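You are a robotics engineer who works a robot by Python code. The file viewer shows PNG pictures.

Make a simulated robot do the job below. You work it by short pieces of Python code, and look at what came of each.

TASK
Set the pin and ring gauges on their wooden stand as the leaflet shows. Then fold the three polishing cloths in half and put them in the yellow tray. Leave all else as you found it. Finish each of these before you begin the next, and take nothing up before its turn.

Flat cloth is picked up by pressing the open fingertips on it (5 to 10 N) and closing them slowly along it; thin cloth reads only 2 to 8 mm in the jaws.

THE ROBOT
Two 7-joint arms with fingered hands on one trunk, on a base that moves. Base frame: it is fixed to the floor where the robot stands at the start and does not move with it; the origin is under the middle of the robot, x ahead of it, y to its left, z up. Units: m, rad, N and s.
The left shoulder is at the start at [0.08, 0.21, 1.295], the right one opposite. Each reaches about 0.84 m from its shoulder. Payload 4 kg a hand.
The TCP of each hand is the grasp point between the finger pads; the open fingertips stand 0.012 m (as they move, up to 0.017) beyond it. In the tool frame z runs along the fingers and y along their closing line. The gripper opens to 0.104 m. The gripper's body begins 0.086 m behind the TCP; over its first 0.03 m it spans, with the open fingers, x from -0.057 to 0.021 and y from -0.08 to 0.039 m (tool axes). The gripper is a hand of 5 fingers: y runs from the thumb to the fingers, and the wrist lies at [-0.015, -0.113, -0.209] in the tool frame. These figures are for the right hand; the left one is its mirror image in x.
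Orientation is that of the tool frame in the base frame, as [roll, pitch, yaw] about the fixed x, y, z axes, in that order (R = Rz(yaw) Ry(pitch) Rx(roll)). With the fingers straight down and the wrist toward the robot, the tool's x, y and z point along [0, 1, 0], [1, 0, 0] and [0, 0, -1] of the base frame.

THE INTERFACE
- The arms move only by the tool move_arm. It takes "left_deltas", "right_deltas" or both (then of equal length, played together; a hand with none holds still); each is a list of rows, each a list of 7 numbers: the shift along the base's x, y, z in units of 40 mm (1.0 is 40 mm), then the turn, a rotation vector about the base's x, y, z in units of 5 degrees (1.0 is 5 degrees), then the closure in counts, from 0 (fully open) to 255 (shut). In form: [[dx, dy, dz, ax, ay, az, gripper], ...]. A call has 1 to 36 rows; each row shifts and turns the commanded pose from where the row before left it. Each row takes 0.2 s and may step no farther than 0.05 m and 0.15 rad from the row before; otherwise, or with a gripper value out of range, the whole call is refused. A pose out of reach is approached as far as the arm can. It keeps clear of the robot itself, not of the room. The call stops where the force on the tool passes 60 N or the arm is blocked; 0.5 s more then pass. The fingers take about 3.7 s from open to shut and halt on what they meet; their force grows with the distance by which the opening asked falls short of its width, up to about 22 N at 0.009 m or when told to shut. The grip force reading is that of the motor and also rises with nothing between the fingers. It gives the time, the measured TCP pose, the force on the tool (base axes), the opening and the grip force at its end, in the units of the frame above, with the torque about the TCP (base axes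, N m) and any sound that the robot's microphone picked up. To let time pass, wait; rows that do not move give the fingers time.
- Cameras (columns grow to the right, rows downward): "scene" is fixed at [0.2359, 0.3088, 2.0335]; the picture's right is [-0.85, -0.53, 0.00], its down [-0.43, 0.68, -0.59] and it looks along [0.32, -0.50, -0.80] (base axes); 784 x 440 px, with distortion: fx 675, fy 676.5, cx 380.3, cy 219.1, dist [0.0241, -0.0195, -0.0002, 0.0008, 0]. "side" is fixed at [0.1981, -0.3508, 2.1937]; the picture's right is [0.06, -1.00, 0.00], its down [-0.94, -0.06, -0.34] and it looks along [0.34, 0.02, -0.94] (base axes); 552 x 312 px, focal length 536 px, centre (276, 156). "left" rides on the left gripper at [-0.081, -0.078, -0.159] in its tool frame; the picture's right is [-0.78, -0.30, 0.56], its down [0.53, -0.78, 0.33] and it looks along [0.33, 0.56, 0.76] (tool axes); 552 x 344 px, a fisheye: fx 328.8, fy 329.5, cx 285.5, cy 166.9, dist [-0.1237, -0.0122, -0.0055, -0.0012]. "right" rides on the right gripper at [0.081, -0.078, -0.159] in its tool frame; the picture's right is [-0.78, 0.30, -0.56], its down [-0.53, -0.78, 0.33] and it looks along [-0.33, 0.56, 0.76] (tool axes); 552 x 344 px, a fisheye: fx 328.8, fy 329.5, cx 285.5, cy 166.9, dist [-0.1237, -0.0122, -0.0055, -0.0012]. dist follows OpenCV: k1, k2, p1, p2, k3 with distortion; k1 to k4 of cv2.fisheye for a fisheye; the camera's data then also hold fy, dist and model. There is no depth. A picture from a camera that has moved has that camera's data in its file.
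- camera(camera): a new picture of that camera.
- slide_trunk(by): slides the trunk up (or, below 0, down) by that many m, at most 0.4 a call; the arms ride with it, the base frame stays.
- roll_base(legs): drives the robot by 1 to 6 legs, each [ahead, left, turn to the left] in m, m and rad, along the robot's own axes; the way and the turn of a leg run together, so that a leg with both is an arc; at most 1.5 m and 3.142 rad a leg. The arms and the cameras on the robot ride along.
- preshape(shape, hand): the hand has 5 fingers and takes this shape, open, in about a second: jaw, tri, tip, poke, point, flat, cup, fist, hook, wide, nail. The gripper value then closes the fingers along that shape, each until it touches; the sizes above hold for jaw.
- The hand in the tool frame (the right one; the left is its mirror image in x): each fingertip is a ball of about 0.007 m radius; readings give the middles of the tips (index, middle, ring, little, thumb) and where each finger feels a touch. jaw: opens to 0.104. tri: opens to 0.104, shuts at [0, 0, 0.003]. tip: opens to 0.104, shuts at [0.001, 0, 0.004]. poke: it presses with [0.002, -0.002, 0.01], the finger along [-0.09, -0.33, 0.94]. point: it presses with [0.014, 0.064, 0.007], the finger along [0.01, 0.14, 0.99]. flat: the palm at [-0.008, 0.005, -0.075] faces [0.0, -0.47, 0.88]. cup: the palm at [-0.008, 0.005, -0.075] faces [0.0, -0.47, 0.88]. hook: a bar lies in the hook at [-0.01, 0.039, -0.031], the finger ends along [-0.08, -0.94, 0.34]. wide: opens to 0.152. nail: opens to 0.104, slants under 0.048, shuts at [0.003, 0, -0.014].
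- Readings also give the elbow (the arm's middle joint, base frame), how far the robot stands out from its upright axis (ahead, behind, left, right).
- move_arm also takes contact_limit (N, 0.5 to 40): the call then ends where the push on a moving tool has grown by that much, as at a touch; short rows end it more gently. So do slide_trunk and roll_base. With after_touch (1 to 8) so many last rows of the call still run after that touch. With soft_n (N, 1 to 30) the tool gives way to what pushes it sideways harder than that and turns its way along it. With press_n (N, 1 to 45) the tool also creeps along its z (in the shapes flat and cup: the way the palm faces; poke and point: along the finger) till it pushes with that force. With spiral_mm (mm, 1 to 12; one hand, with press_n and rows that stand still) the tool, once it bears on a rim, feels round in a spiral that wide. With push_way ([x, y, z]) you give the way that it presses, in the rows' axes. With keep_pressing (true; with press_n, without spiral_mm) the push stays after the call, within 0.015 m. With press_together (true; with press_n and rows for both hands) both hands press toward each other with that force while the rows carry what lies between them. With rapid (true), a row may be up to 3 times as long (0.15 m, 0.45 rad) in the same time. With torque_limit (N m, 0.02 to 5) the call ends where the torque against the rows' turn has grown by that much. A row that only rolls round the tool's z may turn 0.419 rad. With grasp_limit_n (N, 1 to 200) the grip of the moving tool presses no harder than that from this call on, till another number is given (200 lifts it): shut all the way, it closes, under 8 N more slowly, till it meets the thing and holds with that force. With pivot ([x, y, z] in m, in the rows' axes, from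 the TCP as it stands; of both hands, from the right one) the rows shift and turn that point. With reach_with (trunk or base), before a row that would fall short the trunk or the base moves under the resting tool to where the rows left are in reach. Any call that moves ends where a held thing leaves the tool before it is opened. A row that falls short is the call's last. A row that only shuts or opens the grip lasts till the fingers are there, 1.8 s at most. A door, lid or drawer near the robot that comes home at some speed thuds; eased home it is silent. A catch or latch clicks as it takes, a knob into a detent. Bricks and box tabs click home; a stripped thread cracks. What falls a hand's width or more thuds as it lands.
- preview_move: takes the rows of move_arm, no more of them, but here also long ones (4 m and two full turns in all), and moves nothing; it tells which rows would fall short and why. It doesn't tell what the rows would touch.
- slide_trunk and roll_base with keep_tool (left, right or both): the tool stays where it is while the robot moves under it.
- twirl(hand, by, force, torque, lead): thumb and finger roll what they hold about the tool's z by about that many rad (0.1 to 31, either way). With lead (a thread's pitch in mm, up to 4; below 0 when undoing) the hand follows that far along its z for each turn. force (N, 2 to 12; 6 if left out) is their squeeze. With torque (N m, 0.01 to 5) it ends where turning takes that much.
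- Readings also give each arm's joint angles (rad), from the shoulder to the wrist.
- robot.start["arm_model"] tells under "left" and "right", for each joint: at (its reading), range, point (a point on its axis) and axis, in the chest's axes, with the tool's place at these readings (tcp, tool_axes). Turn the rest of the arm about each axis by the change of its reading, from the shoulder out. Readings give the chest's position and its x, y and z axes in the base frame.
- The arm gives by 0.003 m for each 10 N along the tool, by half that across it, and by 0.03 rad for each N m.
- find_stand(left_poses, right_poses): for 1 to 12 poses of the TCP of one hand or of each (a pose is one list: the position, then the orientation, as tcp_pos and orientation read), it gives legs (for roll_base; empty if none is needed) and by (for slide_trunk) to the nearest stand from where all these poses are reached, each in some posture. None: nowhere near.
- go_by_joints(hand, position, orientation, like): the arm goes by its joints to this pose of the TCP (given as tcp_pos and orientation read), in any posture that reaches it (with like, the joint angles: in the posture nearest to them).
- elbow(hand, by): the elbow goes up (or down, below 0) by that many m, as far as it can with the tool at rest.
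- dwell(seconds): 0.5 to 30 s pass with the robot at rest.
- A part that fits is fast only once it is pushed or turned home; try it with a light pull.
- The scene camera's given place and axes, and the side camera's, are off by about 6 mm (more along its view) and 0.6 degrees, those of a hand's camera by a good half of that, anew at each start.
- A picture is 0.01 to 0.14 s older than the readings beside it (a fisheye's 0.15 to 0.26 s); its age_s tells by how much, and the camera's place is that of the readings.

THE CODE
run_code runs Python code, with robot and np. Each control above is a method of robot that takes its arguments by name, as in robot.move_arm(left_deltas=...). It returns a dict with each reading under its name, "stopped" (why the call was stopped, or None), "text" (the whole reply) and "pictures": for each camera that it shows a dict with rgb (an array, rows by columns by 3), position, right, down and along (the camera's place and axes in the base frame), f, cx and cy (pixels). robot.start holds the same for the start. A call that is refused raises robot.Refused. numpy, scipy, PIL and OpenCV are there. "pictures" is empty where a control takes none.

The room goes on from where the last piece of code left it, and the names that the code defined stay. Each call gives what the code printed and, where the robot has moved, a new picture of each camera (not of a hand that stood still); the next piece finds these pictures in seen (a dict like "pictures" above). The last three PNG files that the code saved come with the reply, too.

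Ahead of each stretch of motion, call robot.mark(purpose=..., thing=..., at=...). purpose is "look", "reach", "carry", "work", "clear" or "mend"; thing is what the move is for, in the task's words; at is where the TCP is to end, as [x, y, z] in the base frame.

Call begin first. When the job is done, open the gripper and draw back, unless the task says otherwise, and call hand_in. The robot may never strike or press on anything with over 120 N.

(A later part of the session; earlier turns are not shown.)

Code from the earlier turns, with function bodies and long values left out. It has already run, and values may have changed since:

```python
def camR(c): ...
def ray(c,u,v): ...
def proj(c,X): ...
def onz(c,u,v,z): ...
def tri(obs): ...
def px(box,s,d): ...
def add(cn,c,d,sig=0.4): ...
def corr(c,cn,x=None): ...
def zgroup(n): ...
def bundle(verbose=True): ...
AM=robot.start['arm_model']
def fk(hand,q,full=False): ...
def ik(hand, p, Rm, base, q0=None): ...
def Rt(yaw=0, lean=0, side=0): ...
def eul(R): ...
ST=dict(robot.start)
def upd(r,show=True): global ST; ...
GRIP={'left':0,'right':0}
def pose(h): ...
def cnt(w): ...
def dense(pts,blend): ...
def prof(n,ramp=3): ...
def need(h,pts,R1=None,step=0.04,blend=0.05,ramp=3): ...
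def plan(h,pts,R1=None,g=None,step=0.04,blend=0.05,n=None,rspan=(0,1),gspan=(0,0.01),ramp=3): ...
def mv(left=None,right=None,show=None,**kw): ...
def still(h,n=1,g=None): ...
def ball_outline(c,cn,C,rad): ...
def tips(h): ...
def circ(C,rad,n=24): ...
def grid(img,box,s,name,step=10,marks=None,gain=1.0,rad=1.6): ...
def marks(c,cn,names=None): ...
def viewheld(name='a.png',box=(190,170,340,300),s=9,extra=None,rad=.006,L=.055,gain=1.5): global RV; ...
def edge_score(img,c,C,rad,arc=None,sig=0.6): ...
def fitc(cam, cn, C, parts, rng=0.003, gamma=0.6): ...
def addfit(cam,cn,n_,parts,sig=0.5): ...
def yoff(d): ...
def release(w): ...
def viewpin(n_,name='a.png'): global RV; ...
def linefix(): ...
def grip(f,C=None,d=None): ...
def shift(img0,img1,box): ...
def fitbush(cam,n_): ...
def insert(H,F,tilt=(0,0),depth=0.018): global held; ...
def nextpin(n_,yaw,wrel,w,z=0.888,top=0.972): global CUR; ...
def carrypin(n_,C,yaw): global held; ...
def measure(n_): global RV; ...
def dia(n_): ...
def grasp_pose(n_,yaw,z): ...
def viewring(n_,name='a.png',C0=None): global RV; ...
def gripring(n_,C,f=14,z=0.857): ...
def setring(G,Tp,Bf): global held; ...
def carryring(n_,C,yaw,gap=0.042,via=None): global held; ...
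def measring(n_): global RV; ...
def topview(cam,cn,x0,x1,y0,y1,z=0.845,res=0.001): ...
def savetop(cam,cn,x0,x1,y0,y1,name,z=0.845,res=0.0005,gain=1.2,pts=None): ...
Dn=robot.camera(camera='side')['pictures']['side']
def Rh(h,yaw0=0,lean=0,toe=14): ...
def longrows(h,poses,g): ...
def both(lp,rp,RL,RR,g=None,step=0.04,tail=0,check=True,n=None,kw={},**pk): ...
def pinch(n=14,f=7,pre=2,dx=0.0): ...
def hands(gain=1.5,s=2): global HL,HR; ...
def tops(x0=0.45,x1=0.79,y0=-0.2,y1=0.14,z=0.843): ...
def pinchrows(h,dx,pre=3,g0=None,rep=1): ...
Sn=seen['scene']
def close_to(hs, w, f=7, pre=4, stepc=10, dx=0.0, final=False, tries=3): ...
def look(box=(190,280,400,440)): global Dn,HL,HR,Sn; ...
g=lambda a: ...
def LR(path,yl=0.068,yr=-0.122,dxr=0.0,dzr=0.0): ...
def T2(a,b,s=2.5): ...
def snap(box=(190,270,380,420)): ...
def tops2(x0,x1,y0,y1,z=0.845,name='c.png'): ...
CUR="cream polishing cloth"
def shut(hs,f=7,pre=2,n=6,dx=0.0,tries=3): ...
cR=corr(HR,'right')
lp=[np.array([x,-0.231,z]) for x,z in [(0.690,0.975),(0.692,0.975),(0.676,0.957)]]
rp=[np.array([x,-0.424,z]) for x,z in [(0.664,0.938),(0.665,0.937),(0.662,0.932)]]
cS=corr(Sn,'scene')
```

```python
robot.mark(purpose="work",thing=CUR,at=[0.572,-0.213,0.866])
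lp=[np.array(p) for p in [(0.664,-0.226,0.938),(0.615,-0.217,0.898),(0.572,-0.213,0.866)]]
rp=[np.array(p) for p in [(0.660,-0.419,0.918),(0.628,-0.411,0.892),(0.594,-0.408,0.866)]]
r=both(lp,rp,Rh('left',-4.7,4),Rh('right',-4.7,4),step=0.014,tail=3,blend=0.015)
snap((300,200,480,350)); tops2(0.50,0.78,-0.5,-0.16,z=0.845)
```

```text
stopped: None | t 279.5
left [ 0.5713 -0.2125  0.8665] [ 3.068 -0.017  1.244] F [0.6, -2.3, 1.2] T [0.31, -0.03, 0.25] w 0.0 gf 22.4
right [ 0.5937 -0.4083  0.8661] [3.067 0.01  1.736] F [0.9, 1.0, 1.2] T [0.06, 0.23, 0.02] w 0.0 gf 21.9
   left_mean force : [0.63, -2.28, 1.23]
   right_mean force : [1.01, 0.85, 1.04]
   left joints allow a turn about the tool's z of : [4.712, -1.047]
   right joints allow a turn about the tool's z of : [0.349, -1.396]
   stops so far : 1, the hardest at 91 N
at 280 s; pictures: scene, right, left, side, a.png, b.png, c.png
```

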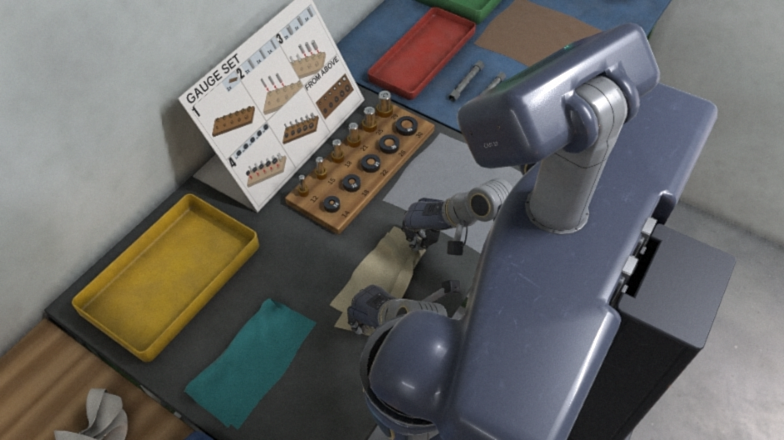

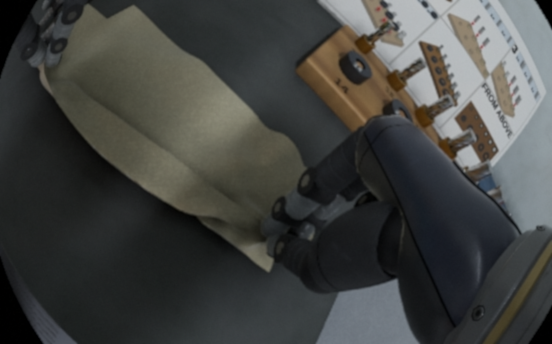

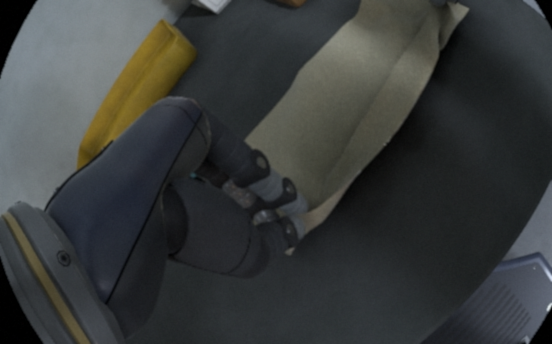

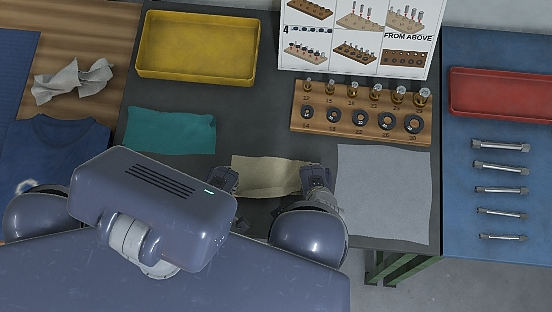

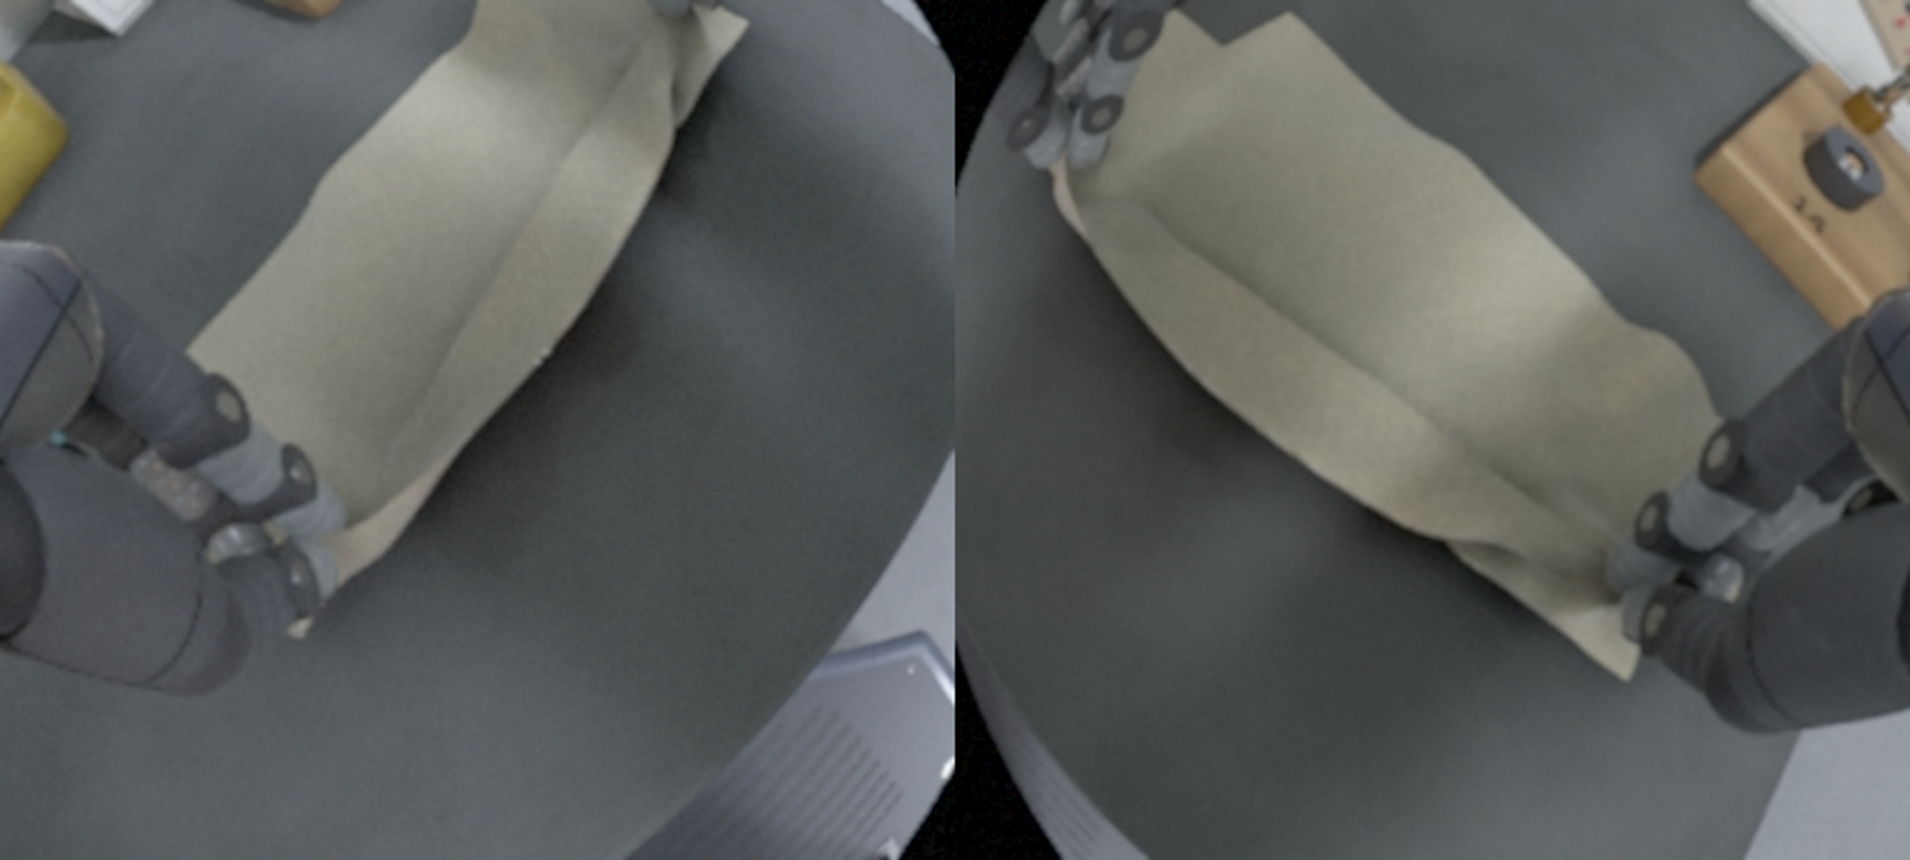

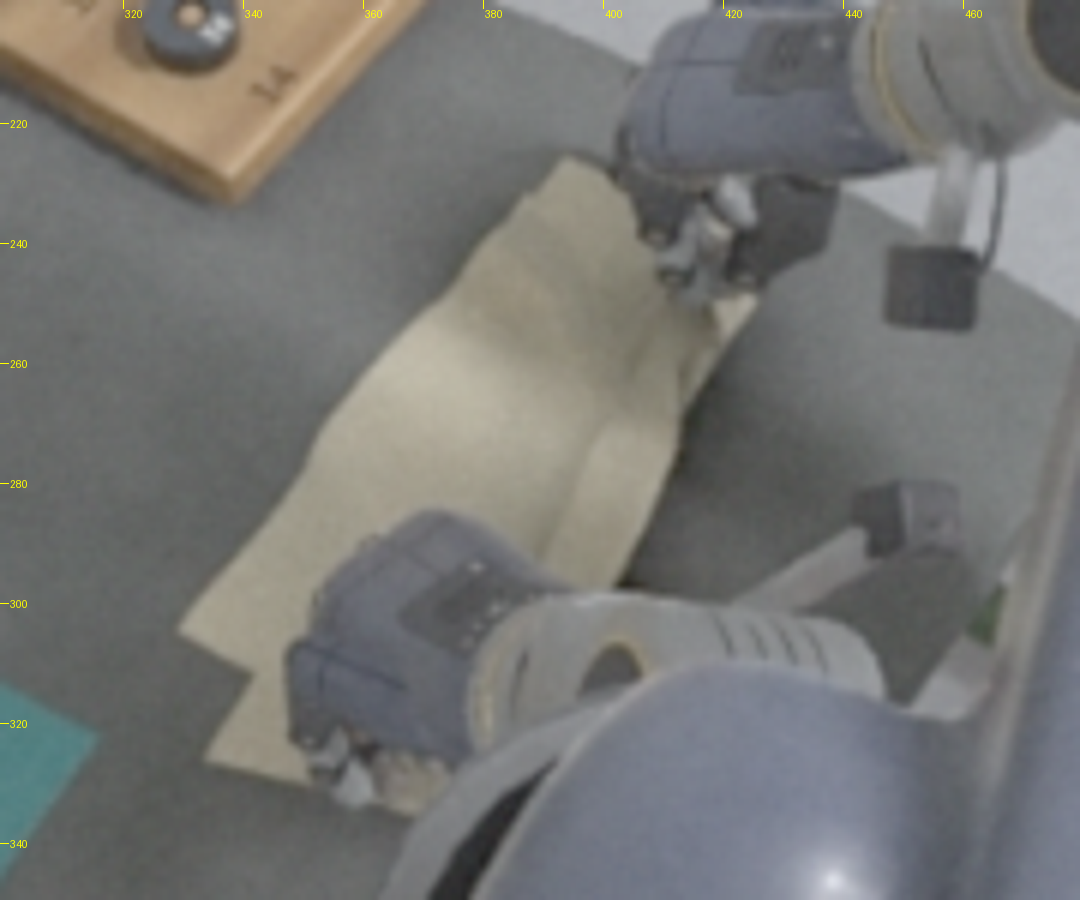

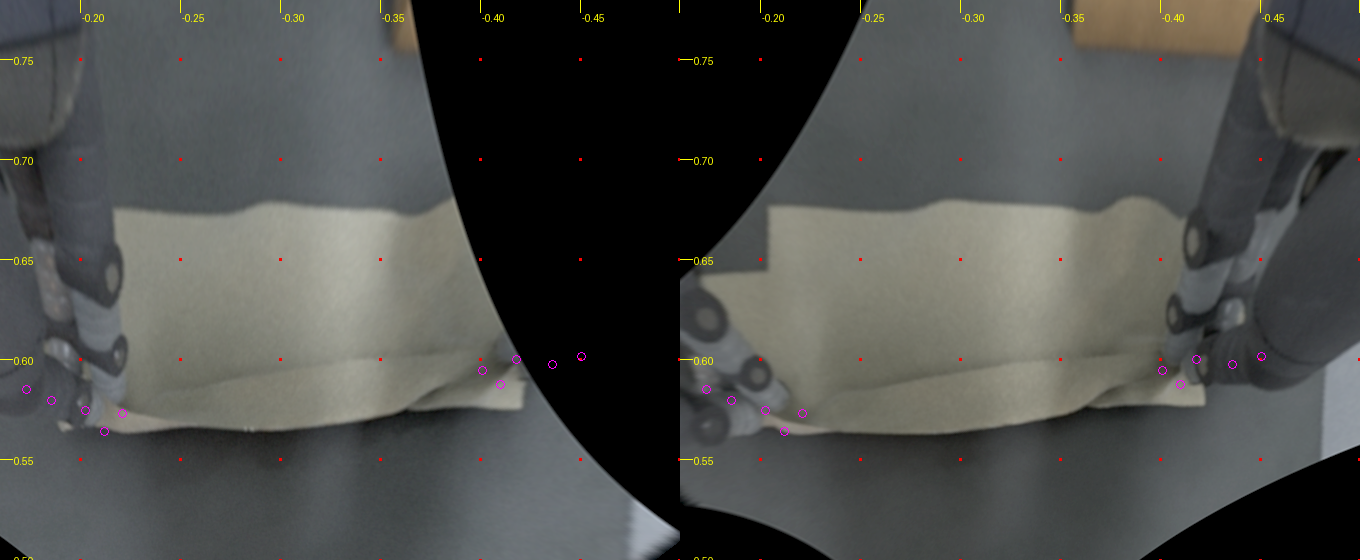

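```python
robot.mark(purpose="clear",thing=CUR,at=[0.60,-0.26,0.95])
gs=[215,200,185,170,155]
rl=[[-0.002/.04,0,0.001/.04,0,0,0,x] for x in gs]+[[0,0,0,0,0,0,155]]
rr=[[0,0,0.001/.04,0,0,0,x] for x in gs]+[[0,0,0,0,0,0,155]]
r=mv(rl,rr)
r=both([np.array([0.563,-0.214,0.905]),np.array([0.60,-0.245,0.95])],[np.array([0.594,-0.409,0.905]),np.array([0.60,-0.445,0.95])],Rh('left',-2.3,1.2),Rh('right',-2.3,1.2),step=0.028,tail=2,blend=0.02,g=round(cnt(0.086)),gspan=(0.35,1))
snap((300,200,480,350)); tops2(0.50,0.78,-0.5,-0.14,z=0.845)
```

```text
stopped: None | t 281.2
left [ 0.5614 -0.2126  0.8709] [ 3.07  -0.017  1.244] F [0.5, -1.4, 0.6] T [0.3, 0.18, 0.05] w 0.0394 gf 0.0
right [ 0.5938 -0.4082  0.871 ] [3.067 0.012 1.734] F [0.3, 0.0, 1.2] T [0.16, 0.15, -0.1] w 0.0389 gf 0.1
   left joints allow a turn about the tool's z of : [4.712, -1.047]
   right joints allow a turn about the tool's z of : [0.349, -1.396]
   stops so far : 1, the hardest at 91 N
stopped: None | t 283.0
left [ 0.6005 -0.2454  0.9502] [ 3.122 -0.005  1.287] F [0.5, 0.0, -0.6] T [0.08, -0.01, -0.14] w 0.0864 gf 0.1
right [ 0.6005 -0.4449  0.9502] [3.122 0.009 1.775] F [0.9, 0.7, 0.0] T [0.0, 0.18, -0.17] w 0.0872 gf 0.0
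   left_mean force : [0.27, -0.21, -0.64]
   right_mean force : [0.97, 0.72, 0.42]
   left joints allow a turn about the tool's z of : [4.363, -0.698]
   right joints allow a turn about the tool's z of : [1.571, -0.698]
   stops so far : 1, the hardest at 91 N
at 283 s; pictures: scene, right, left, side, a.png, b.png, c.png
```

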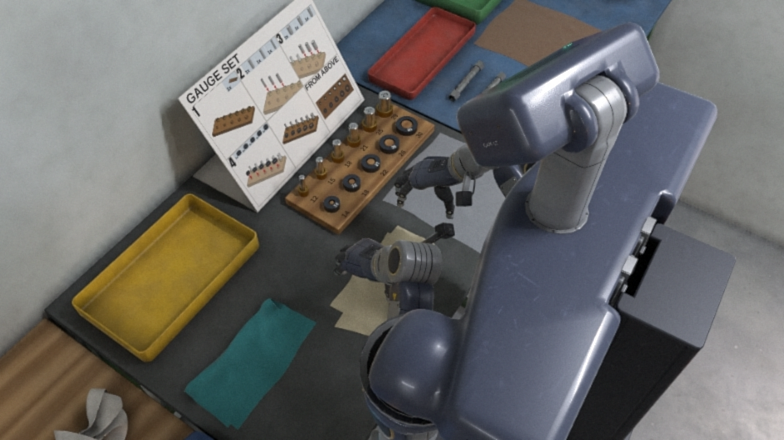

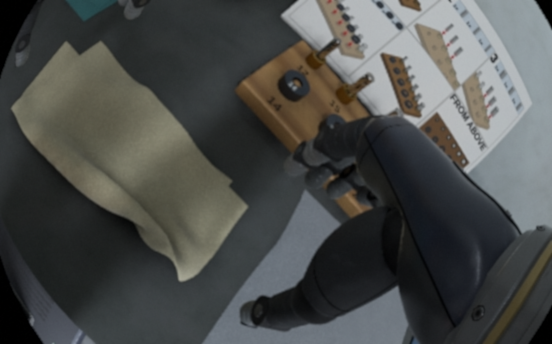

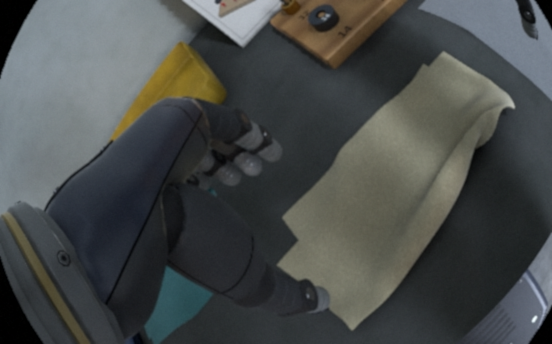

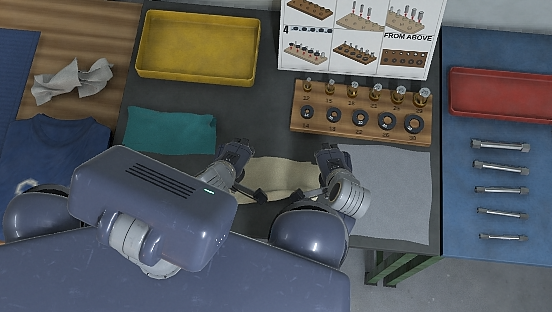

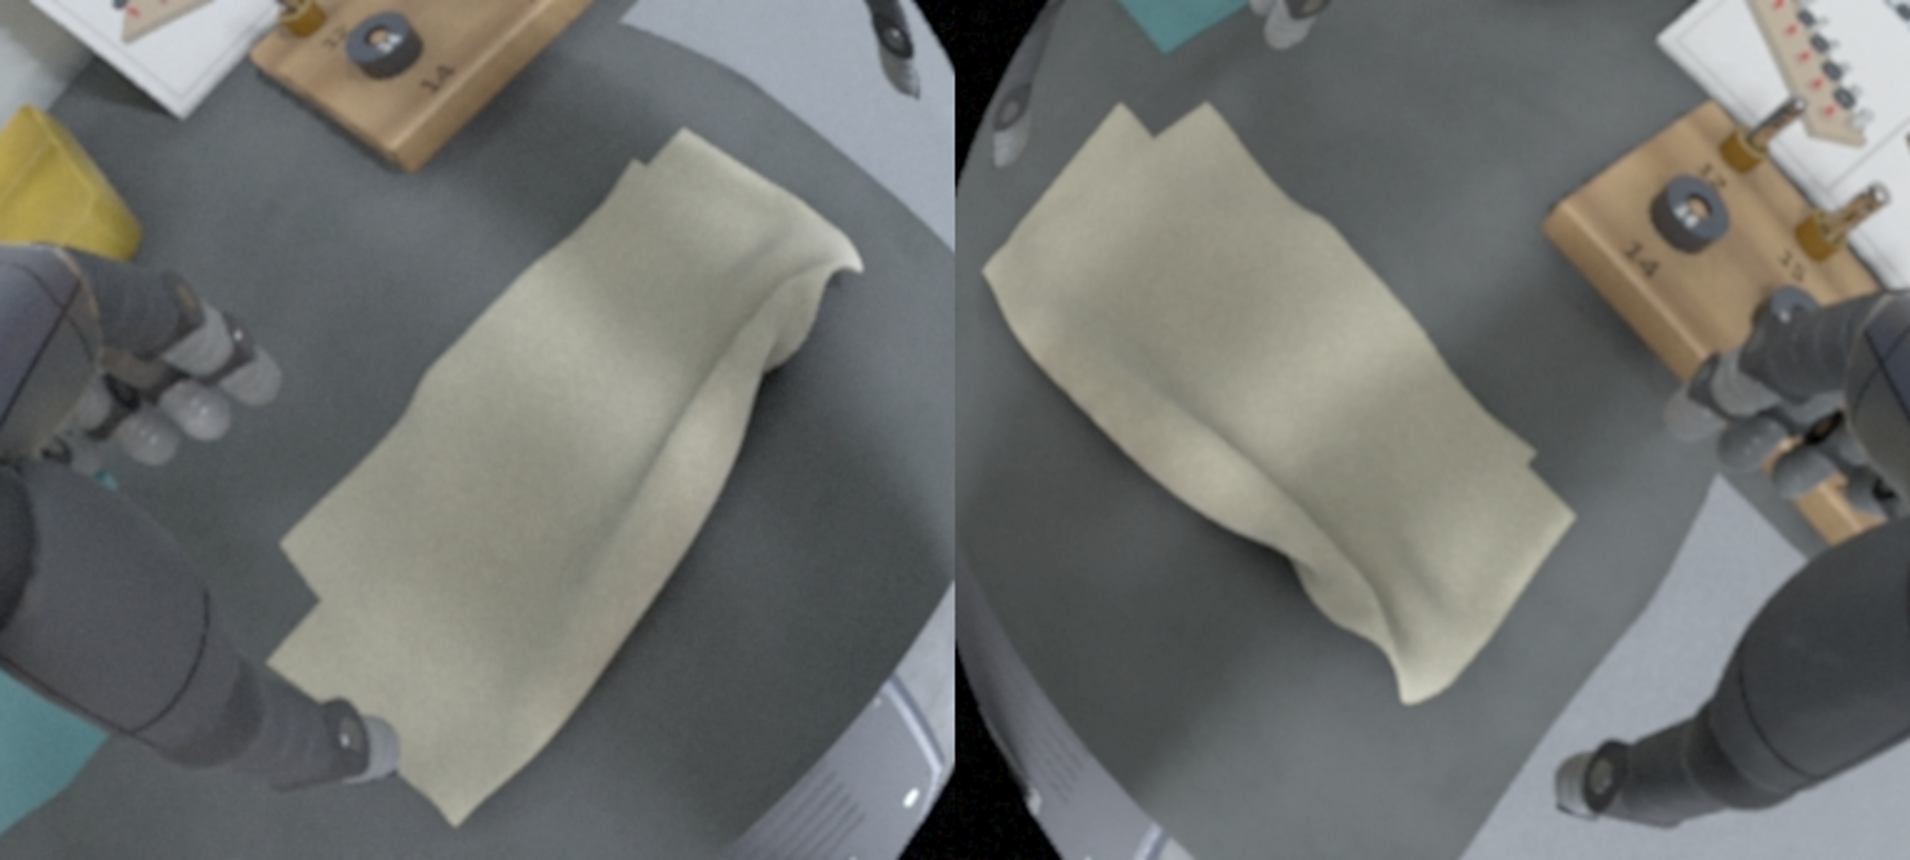

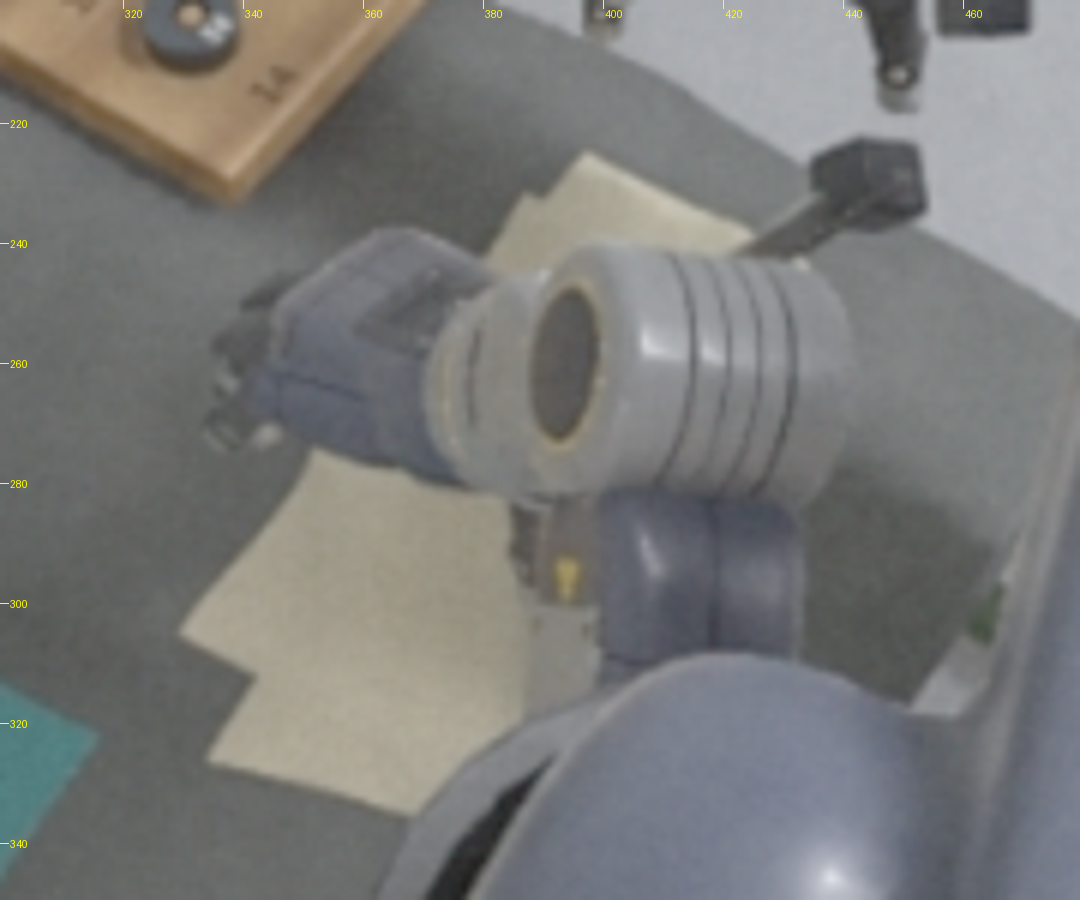

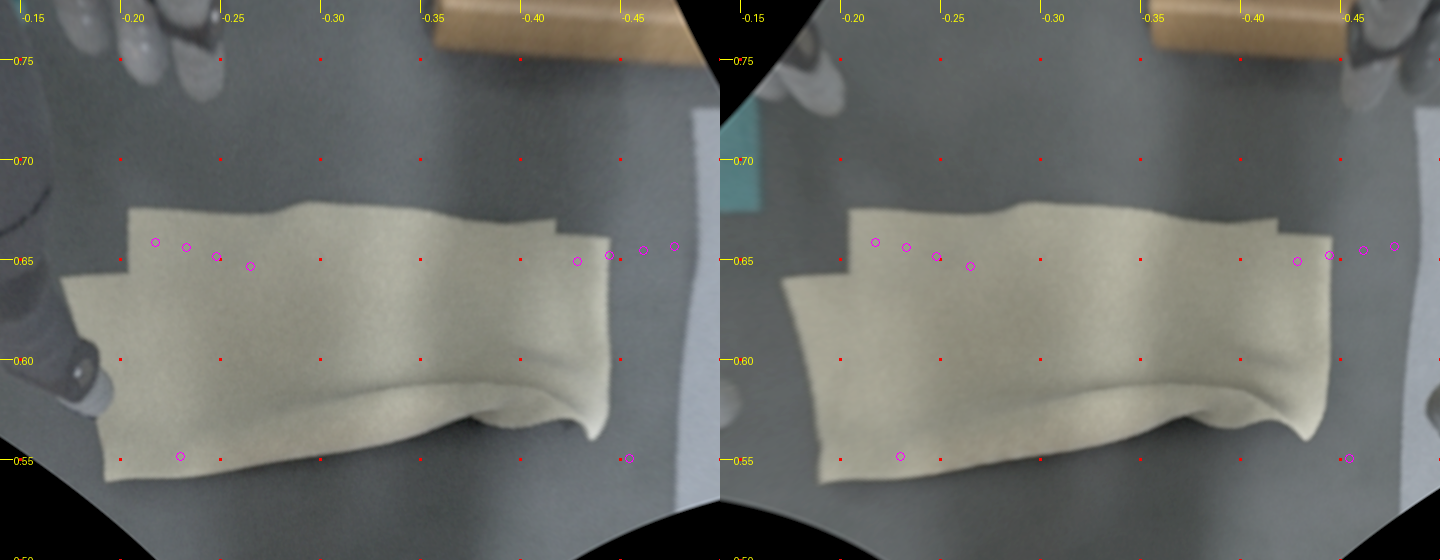

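```python
CUR="grey polishing cloth"
pl=np.array([0.602,-0.513,0.858]); pr=np.array([0.595,-0.698,0.858])
for h,p in (('left',pl),('right',pr)):
    q,e,el=ik(h,p,Rh(h,-2.4,1.2),(0.277,-0.41,-0.01,1.295),ST[h+'_joint angles'] if h+'_joint angles' in ST else None)
    print(h,np.round(q,2),round(e,4),np.round(el,3)); 
print(np.round(np.array(AM['left']['range']).T,2))
robot.mark(purpose="reach",thing=CUR,at=[float(v) for v in pl])
r=upd(robot.roll_base(legs=[[0,-0.228,0]]),True)
print([ (k,r[k]) for k in r if 'heading' in k])
r=both([pl+[0,0.003,0.035],pl],[pr+[0,0.003,0.035],pr],Rh('left',-2.4,1.2),Rh('right',-2.4,1.2),step=0.03,tail=2,blend=0.02,rspan=(0,0.7))
snap((360,100,560,280)); tops2(0.44,0.77,-0.77,-0.44,z=0.843)
print(np.round(tips('left'),4),np.round(tips('right'),4))
```

```text
left [-0.49  0.11 -0.65  1.65 -0.45 -1.31  0.9 ] 0.0 [ 0.378 -0.198  0.995]
right [ 0.13 -0.4   0.4   2.01  0.61 -1.14 -0.8 ] 0.0 [ 0.22  -0.593  1.027]
[[-1.87 -1.15 -2.57  0.03 -2.86 -2.01 -3.  ]
 [ 1.87  2.16  2.57  2.57  2.86  2.01  3.  ]]
stopped: None | t 285.3
left [ 0.5993 -0.4747  0.9501] [ 3.122 -0.005  1.285] F [-0.6, -0.3, 0.4] T [0.08, -0.02, 0.12] w 0.0864 gf 0.2
right [ 0.599  -0.6742  0.9497] [3.122 0.007 1.773] F [-0.6, 0.9, 1.3] T [-0.13, 0.14, -0.01] w 0.0872 gf 0.1
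   stops so far : 1, the hardest at 91 N
[('robot x, y, heading', [0.2811, -0.4142, -0.008])]
stopped: None | t 287.0
left [ 0.6019 -0.512   0.8578] [ 3.122 -0.005  1.285] F [-0.2, -1.5, -0.1] T [0.33, -0.07, 0.22] w 0.0864 gf 0.0
right [ 0.5949 -0.697   0.8583] [3.122 0.009 1.775] F [0.1, 0.0, 1.5] T [0.14, 0.11, 0.16] w 0.0872 gf 0.1
   left_mean force : [0.29, -1.57, 0.22]
   right_mean force : [0.1, 0.03, 1.48]
   left joints allow a turn about the tool's z of : [4.014, -1.222]
   right joints allow a turn about the tool's z of : [0.524, -1.047]
   stops so far : 1, the hardest at 91 N
[[ 0.6482 -0.5317  0.855 ]
 [ 0.6533 -0.5152  0.8547]
 [ 0.6577 -0.4997  0.8589]
 [ 0.6604 -0.4846  0.8746]
 [ 0.5529 -0.4966  0.8535]] [[ 0.6435 -0.6806  0.8545]
 [ 0.6465 -0.697   0.8552]
 [ 0.6494 -0.714   0.8602]
 [ 0.6515 -0.7281  0.8752]
 [ 0.5452 -0.7068  0.8545]]
at 287 s; pictures: scene, right, left, side, a.png, b.png, c.png
```

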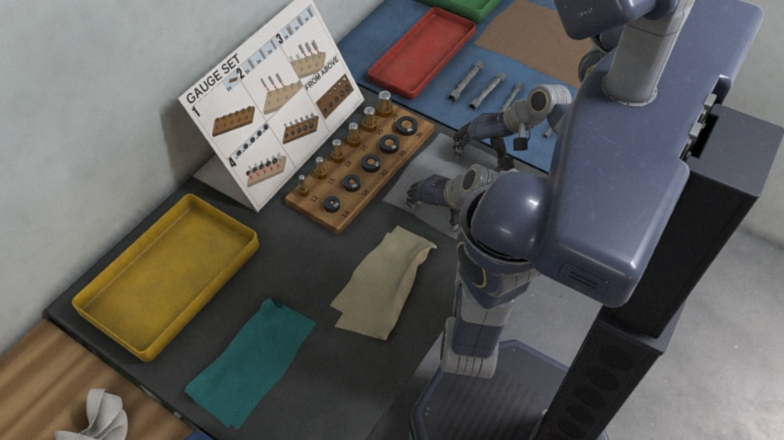

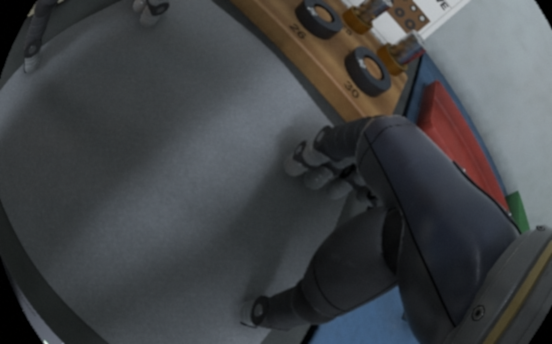

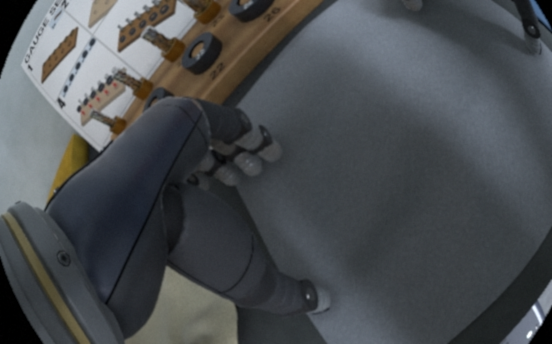

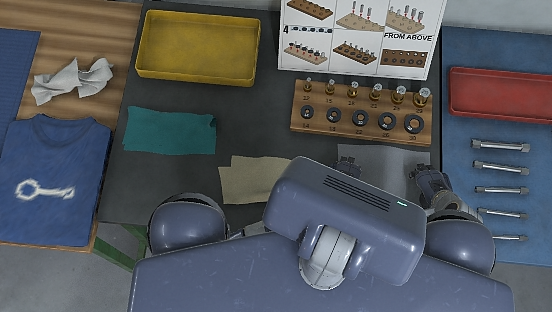

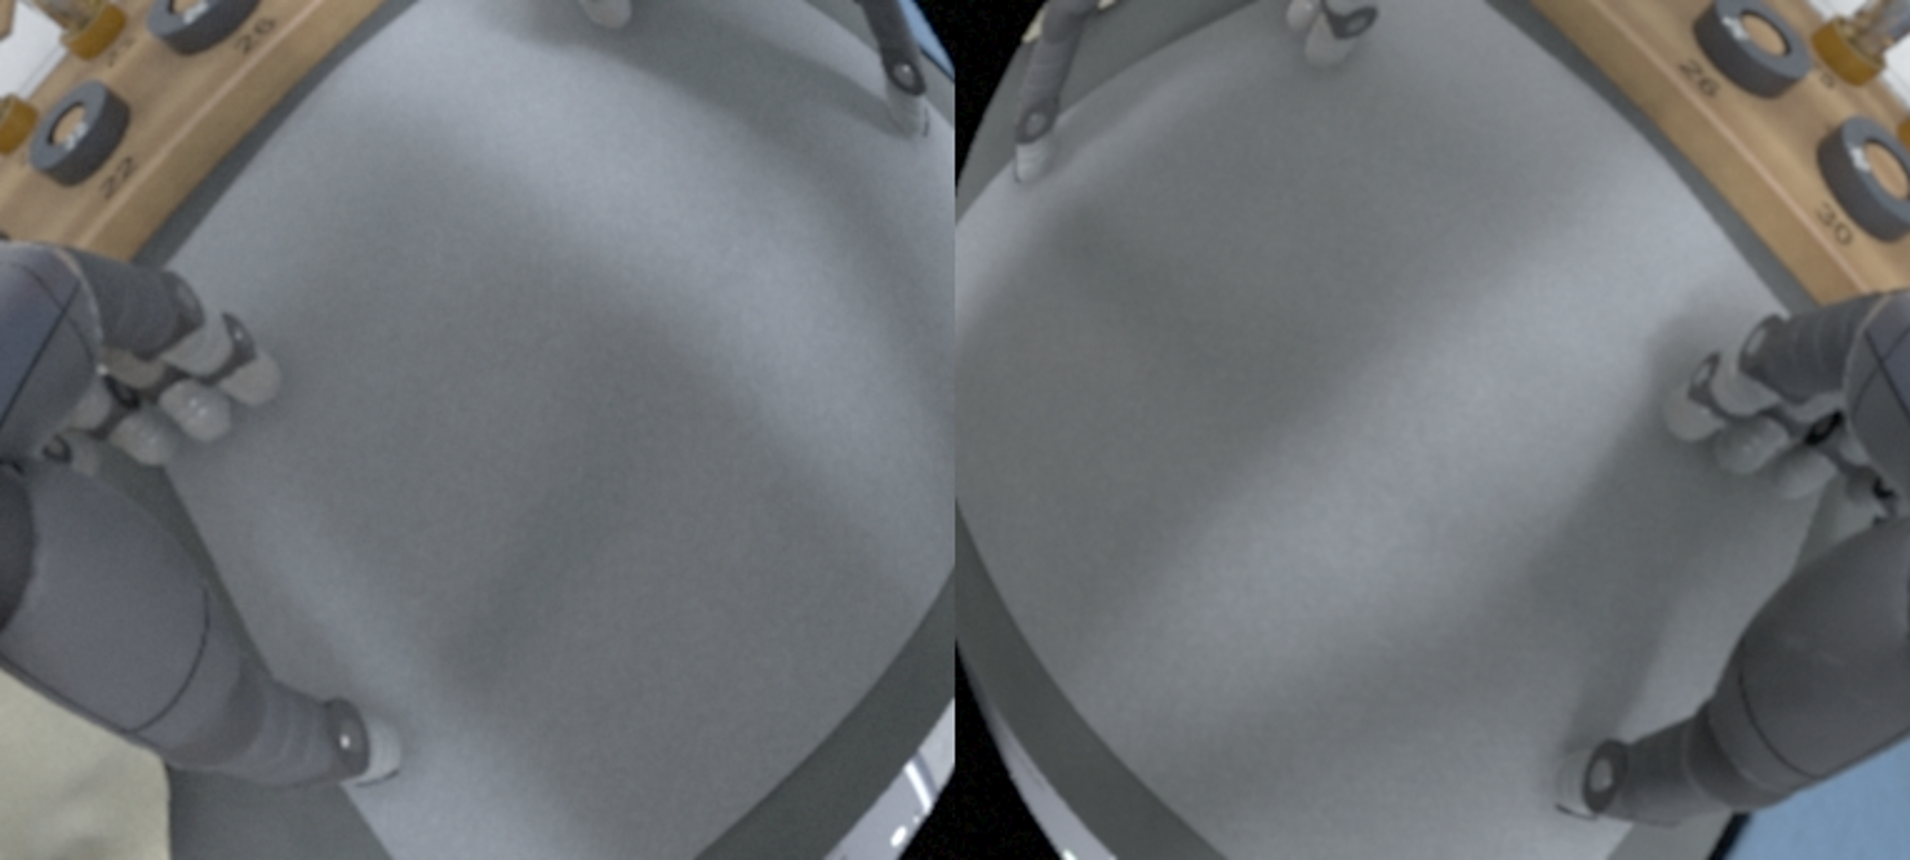

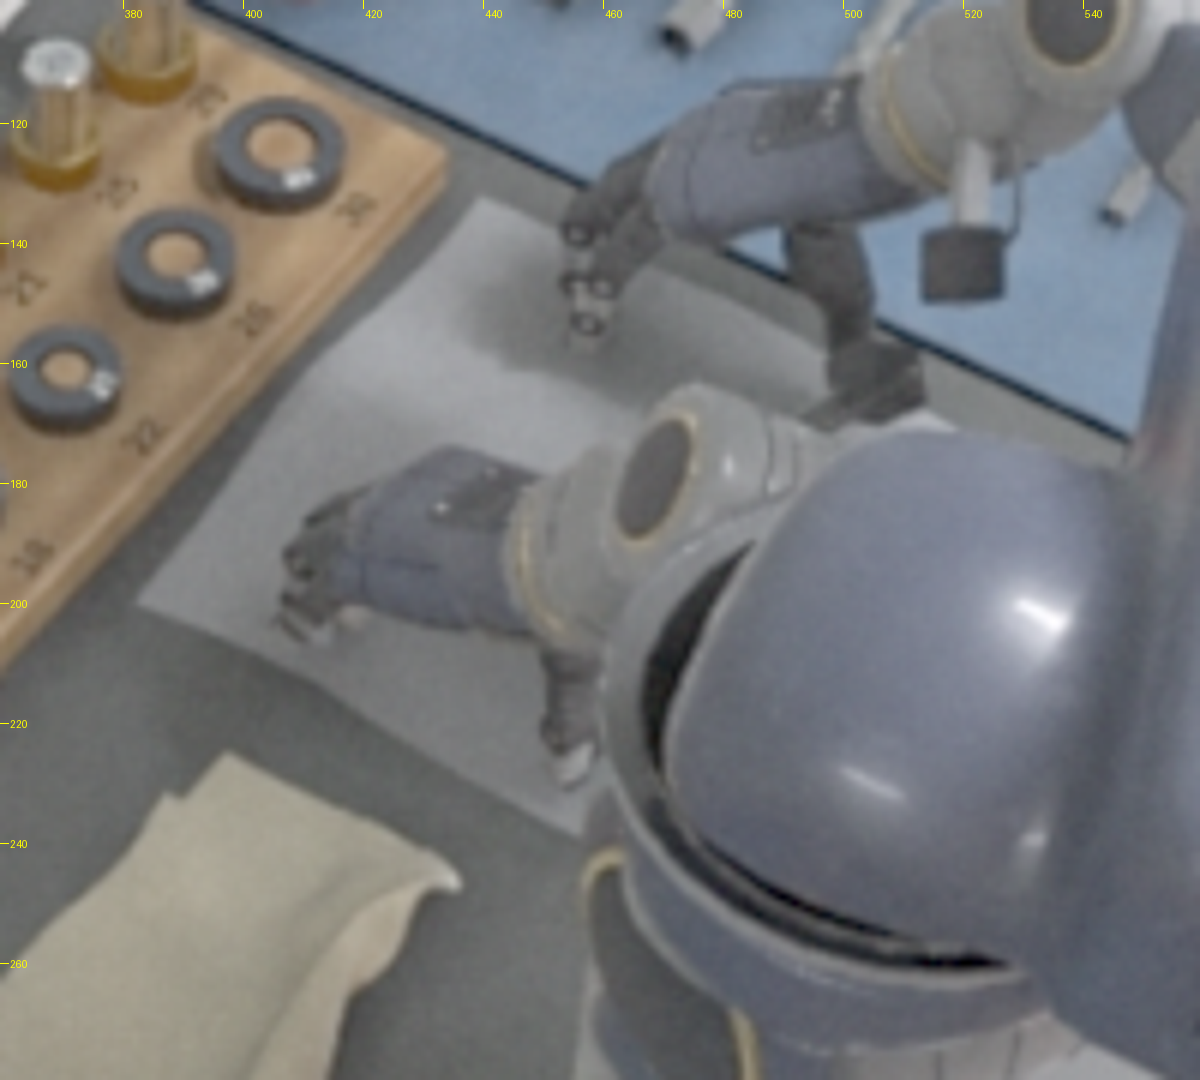

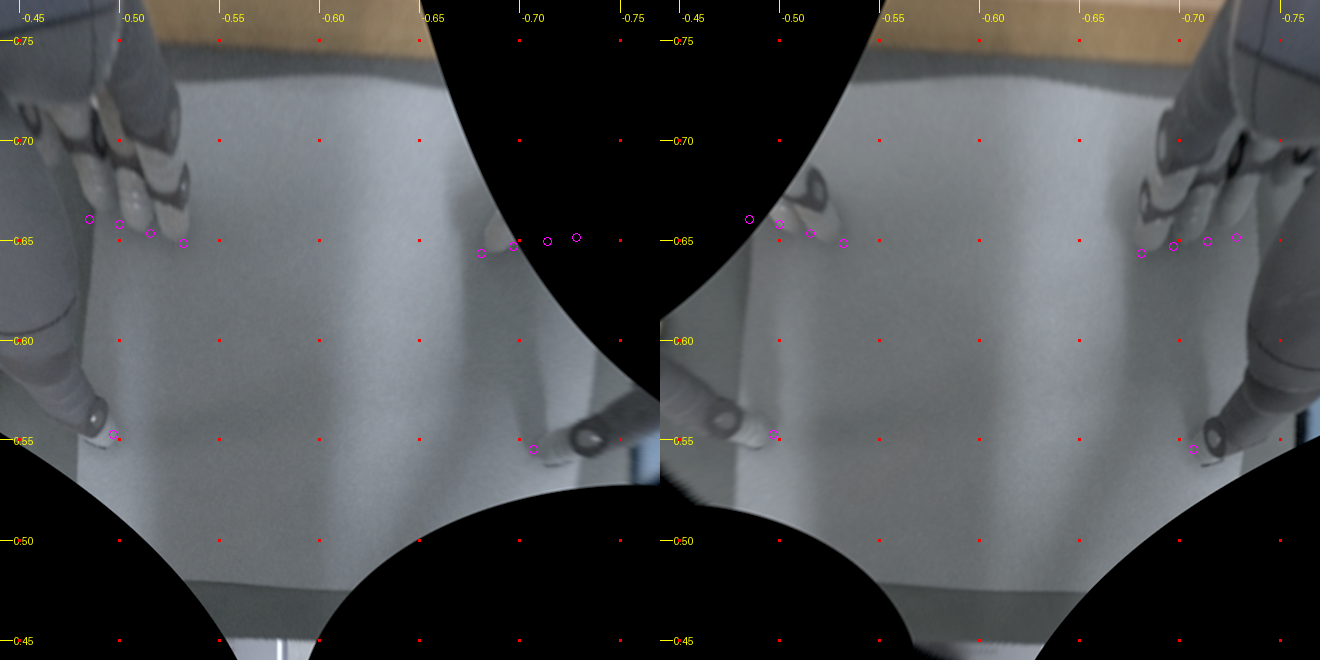

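```python
a=[[0.004/.04,-0.001/.04,-0.001/.04,0,0,0,GRIP['left']]]*2
b=[[0.004/.04,-0.002/.04,-0.001/.04,0,0,0,GRIP['right']]]*2
r=mv(a,b,show=False)
r=mv(still('left',6),still('right',6),press_n=8)
print(np.round(tips('left'),4),np.round(tips('right'),4))
rows=[[0,0,0,0,0,0,x] for x in (130,221,221)]
r=mv(rows,rows)
print(np.round(tips('left'),4),np.round(tips('right'),4))
snap((360,100,560,280)); tops2(0.44,0.77,-0.77,-0.44,z=0.843)
```

```text
stopped: None | t 289.6
left [ 0.6108 -0.5143  0.8514] [ 3.126 -0.003  1.285] F [0.6, -0.5, 7.6] T [0.1, 0.35, 0.12] w 0.0857 gf 0.1
right [ 0.6034 -0.7015  0.8517] [3.128 0.01  1.773] F [2.1, 0.7, 6.7] T [-0.06, 0.57, 0.05] w 0.0866 gf 0.0
   left_mean force : [0.37, -1.26, 5.78]
   right_mean force : [1.74, 0.85, 5.99]
   left joints allow a turn about the tool's z of : [4.014, -2.618]
   right joints allow a turn about the tool's z of : [0.698, -1.047]
   stops so far : 1, the hardest at 91 N
[[ 0.6571 -0.534   0.8485]
 [ 0.6621 -0.5175  0.8481]
 [ 0.6666 -0.502   0.8523]
 [ 0.6694 -0.4868  0.8679]
 [ 0.5618 -0.4989  0.8473]] [[ 0.652  -0.6853  0.8476]
 [ 0.655  -0.7016  0.8483]
 [ 0.6578 -0.7186  0.8534]
 [ 0.66   -0.7327  0.8684]
 [ 0.5537 -0.7112  0.8482]]
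stopped: stopped in row 2 (right hand): the held thing left the tool; the commanded pose is now the measured one | t 291.6
left [ 0.6116 -0.5152  0.8505] [ 3.121 -0.005  1.285] F [2.0, -1.1, 2.8] T [0.33, 0.26, 0.12] w 0.0137 gf 22.1
right [ 0.6039 -0.7009  0.8523] [3.121 0.007 1.773] F [0.8, -0.6, -0.3] T [0.04, 0.17, 0.1] w 0.0142 gf 21.9
   left_mean force : [-1.69, -0.11, 8.43]
   right_mean force : [0.03, 0.07, 5.91]
   left joints allow a turn about the tool's z of : [4.014, -2.618]
   right joints allow a turn about the tool's z of : [0.698, -1.047]
   stops so far : 1, the hardest at 91 N
   stopped in row 2 (right hand) : the held thing left the tool; the commanded pose is now the measured one
[[ 0.6179 -0.5222  0.8486]
 [ 0.6212 -0.5067  0.8504]
 [ 0.6271 -0.4915  0.8508]
 [ 0.6332 -0.4768  0.8632]
 [ 0.6084 -0.5143  0.8529]] [[ 0.6124 -0.6938  0.8493]
 [ 0.619  -0.7087  0.8498]
 [ 0.6218 -0.7253  0.8514]
 [ 0.6261 -0.7407  0.8657]
 [ 0.5959 -0.7019  0.8512]]
at 292 s; pictures: scene, right, left, side, a.png, b.png, c.png
```

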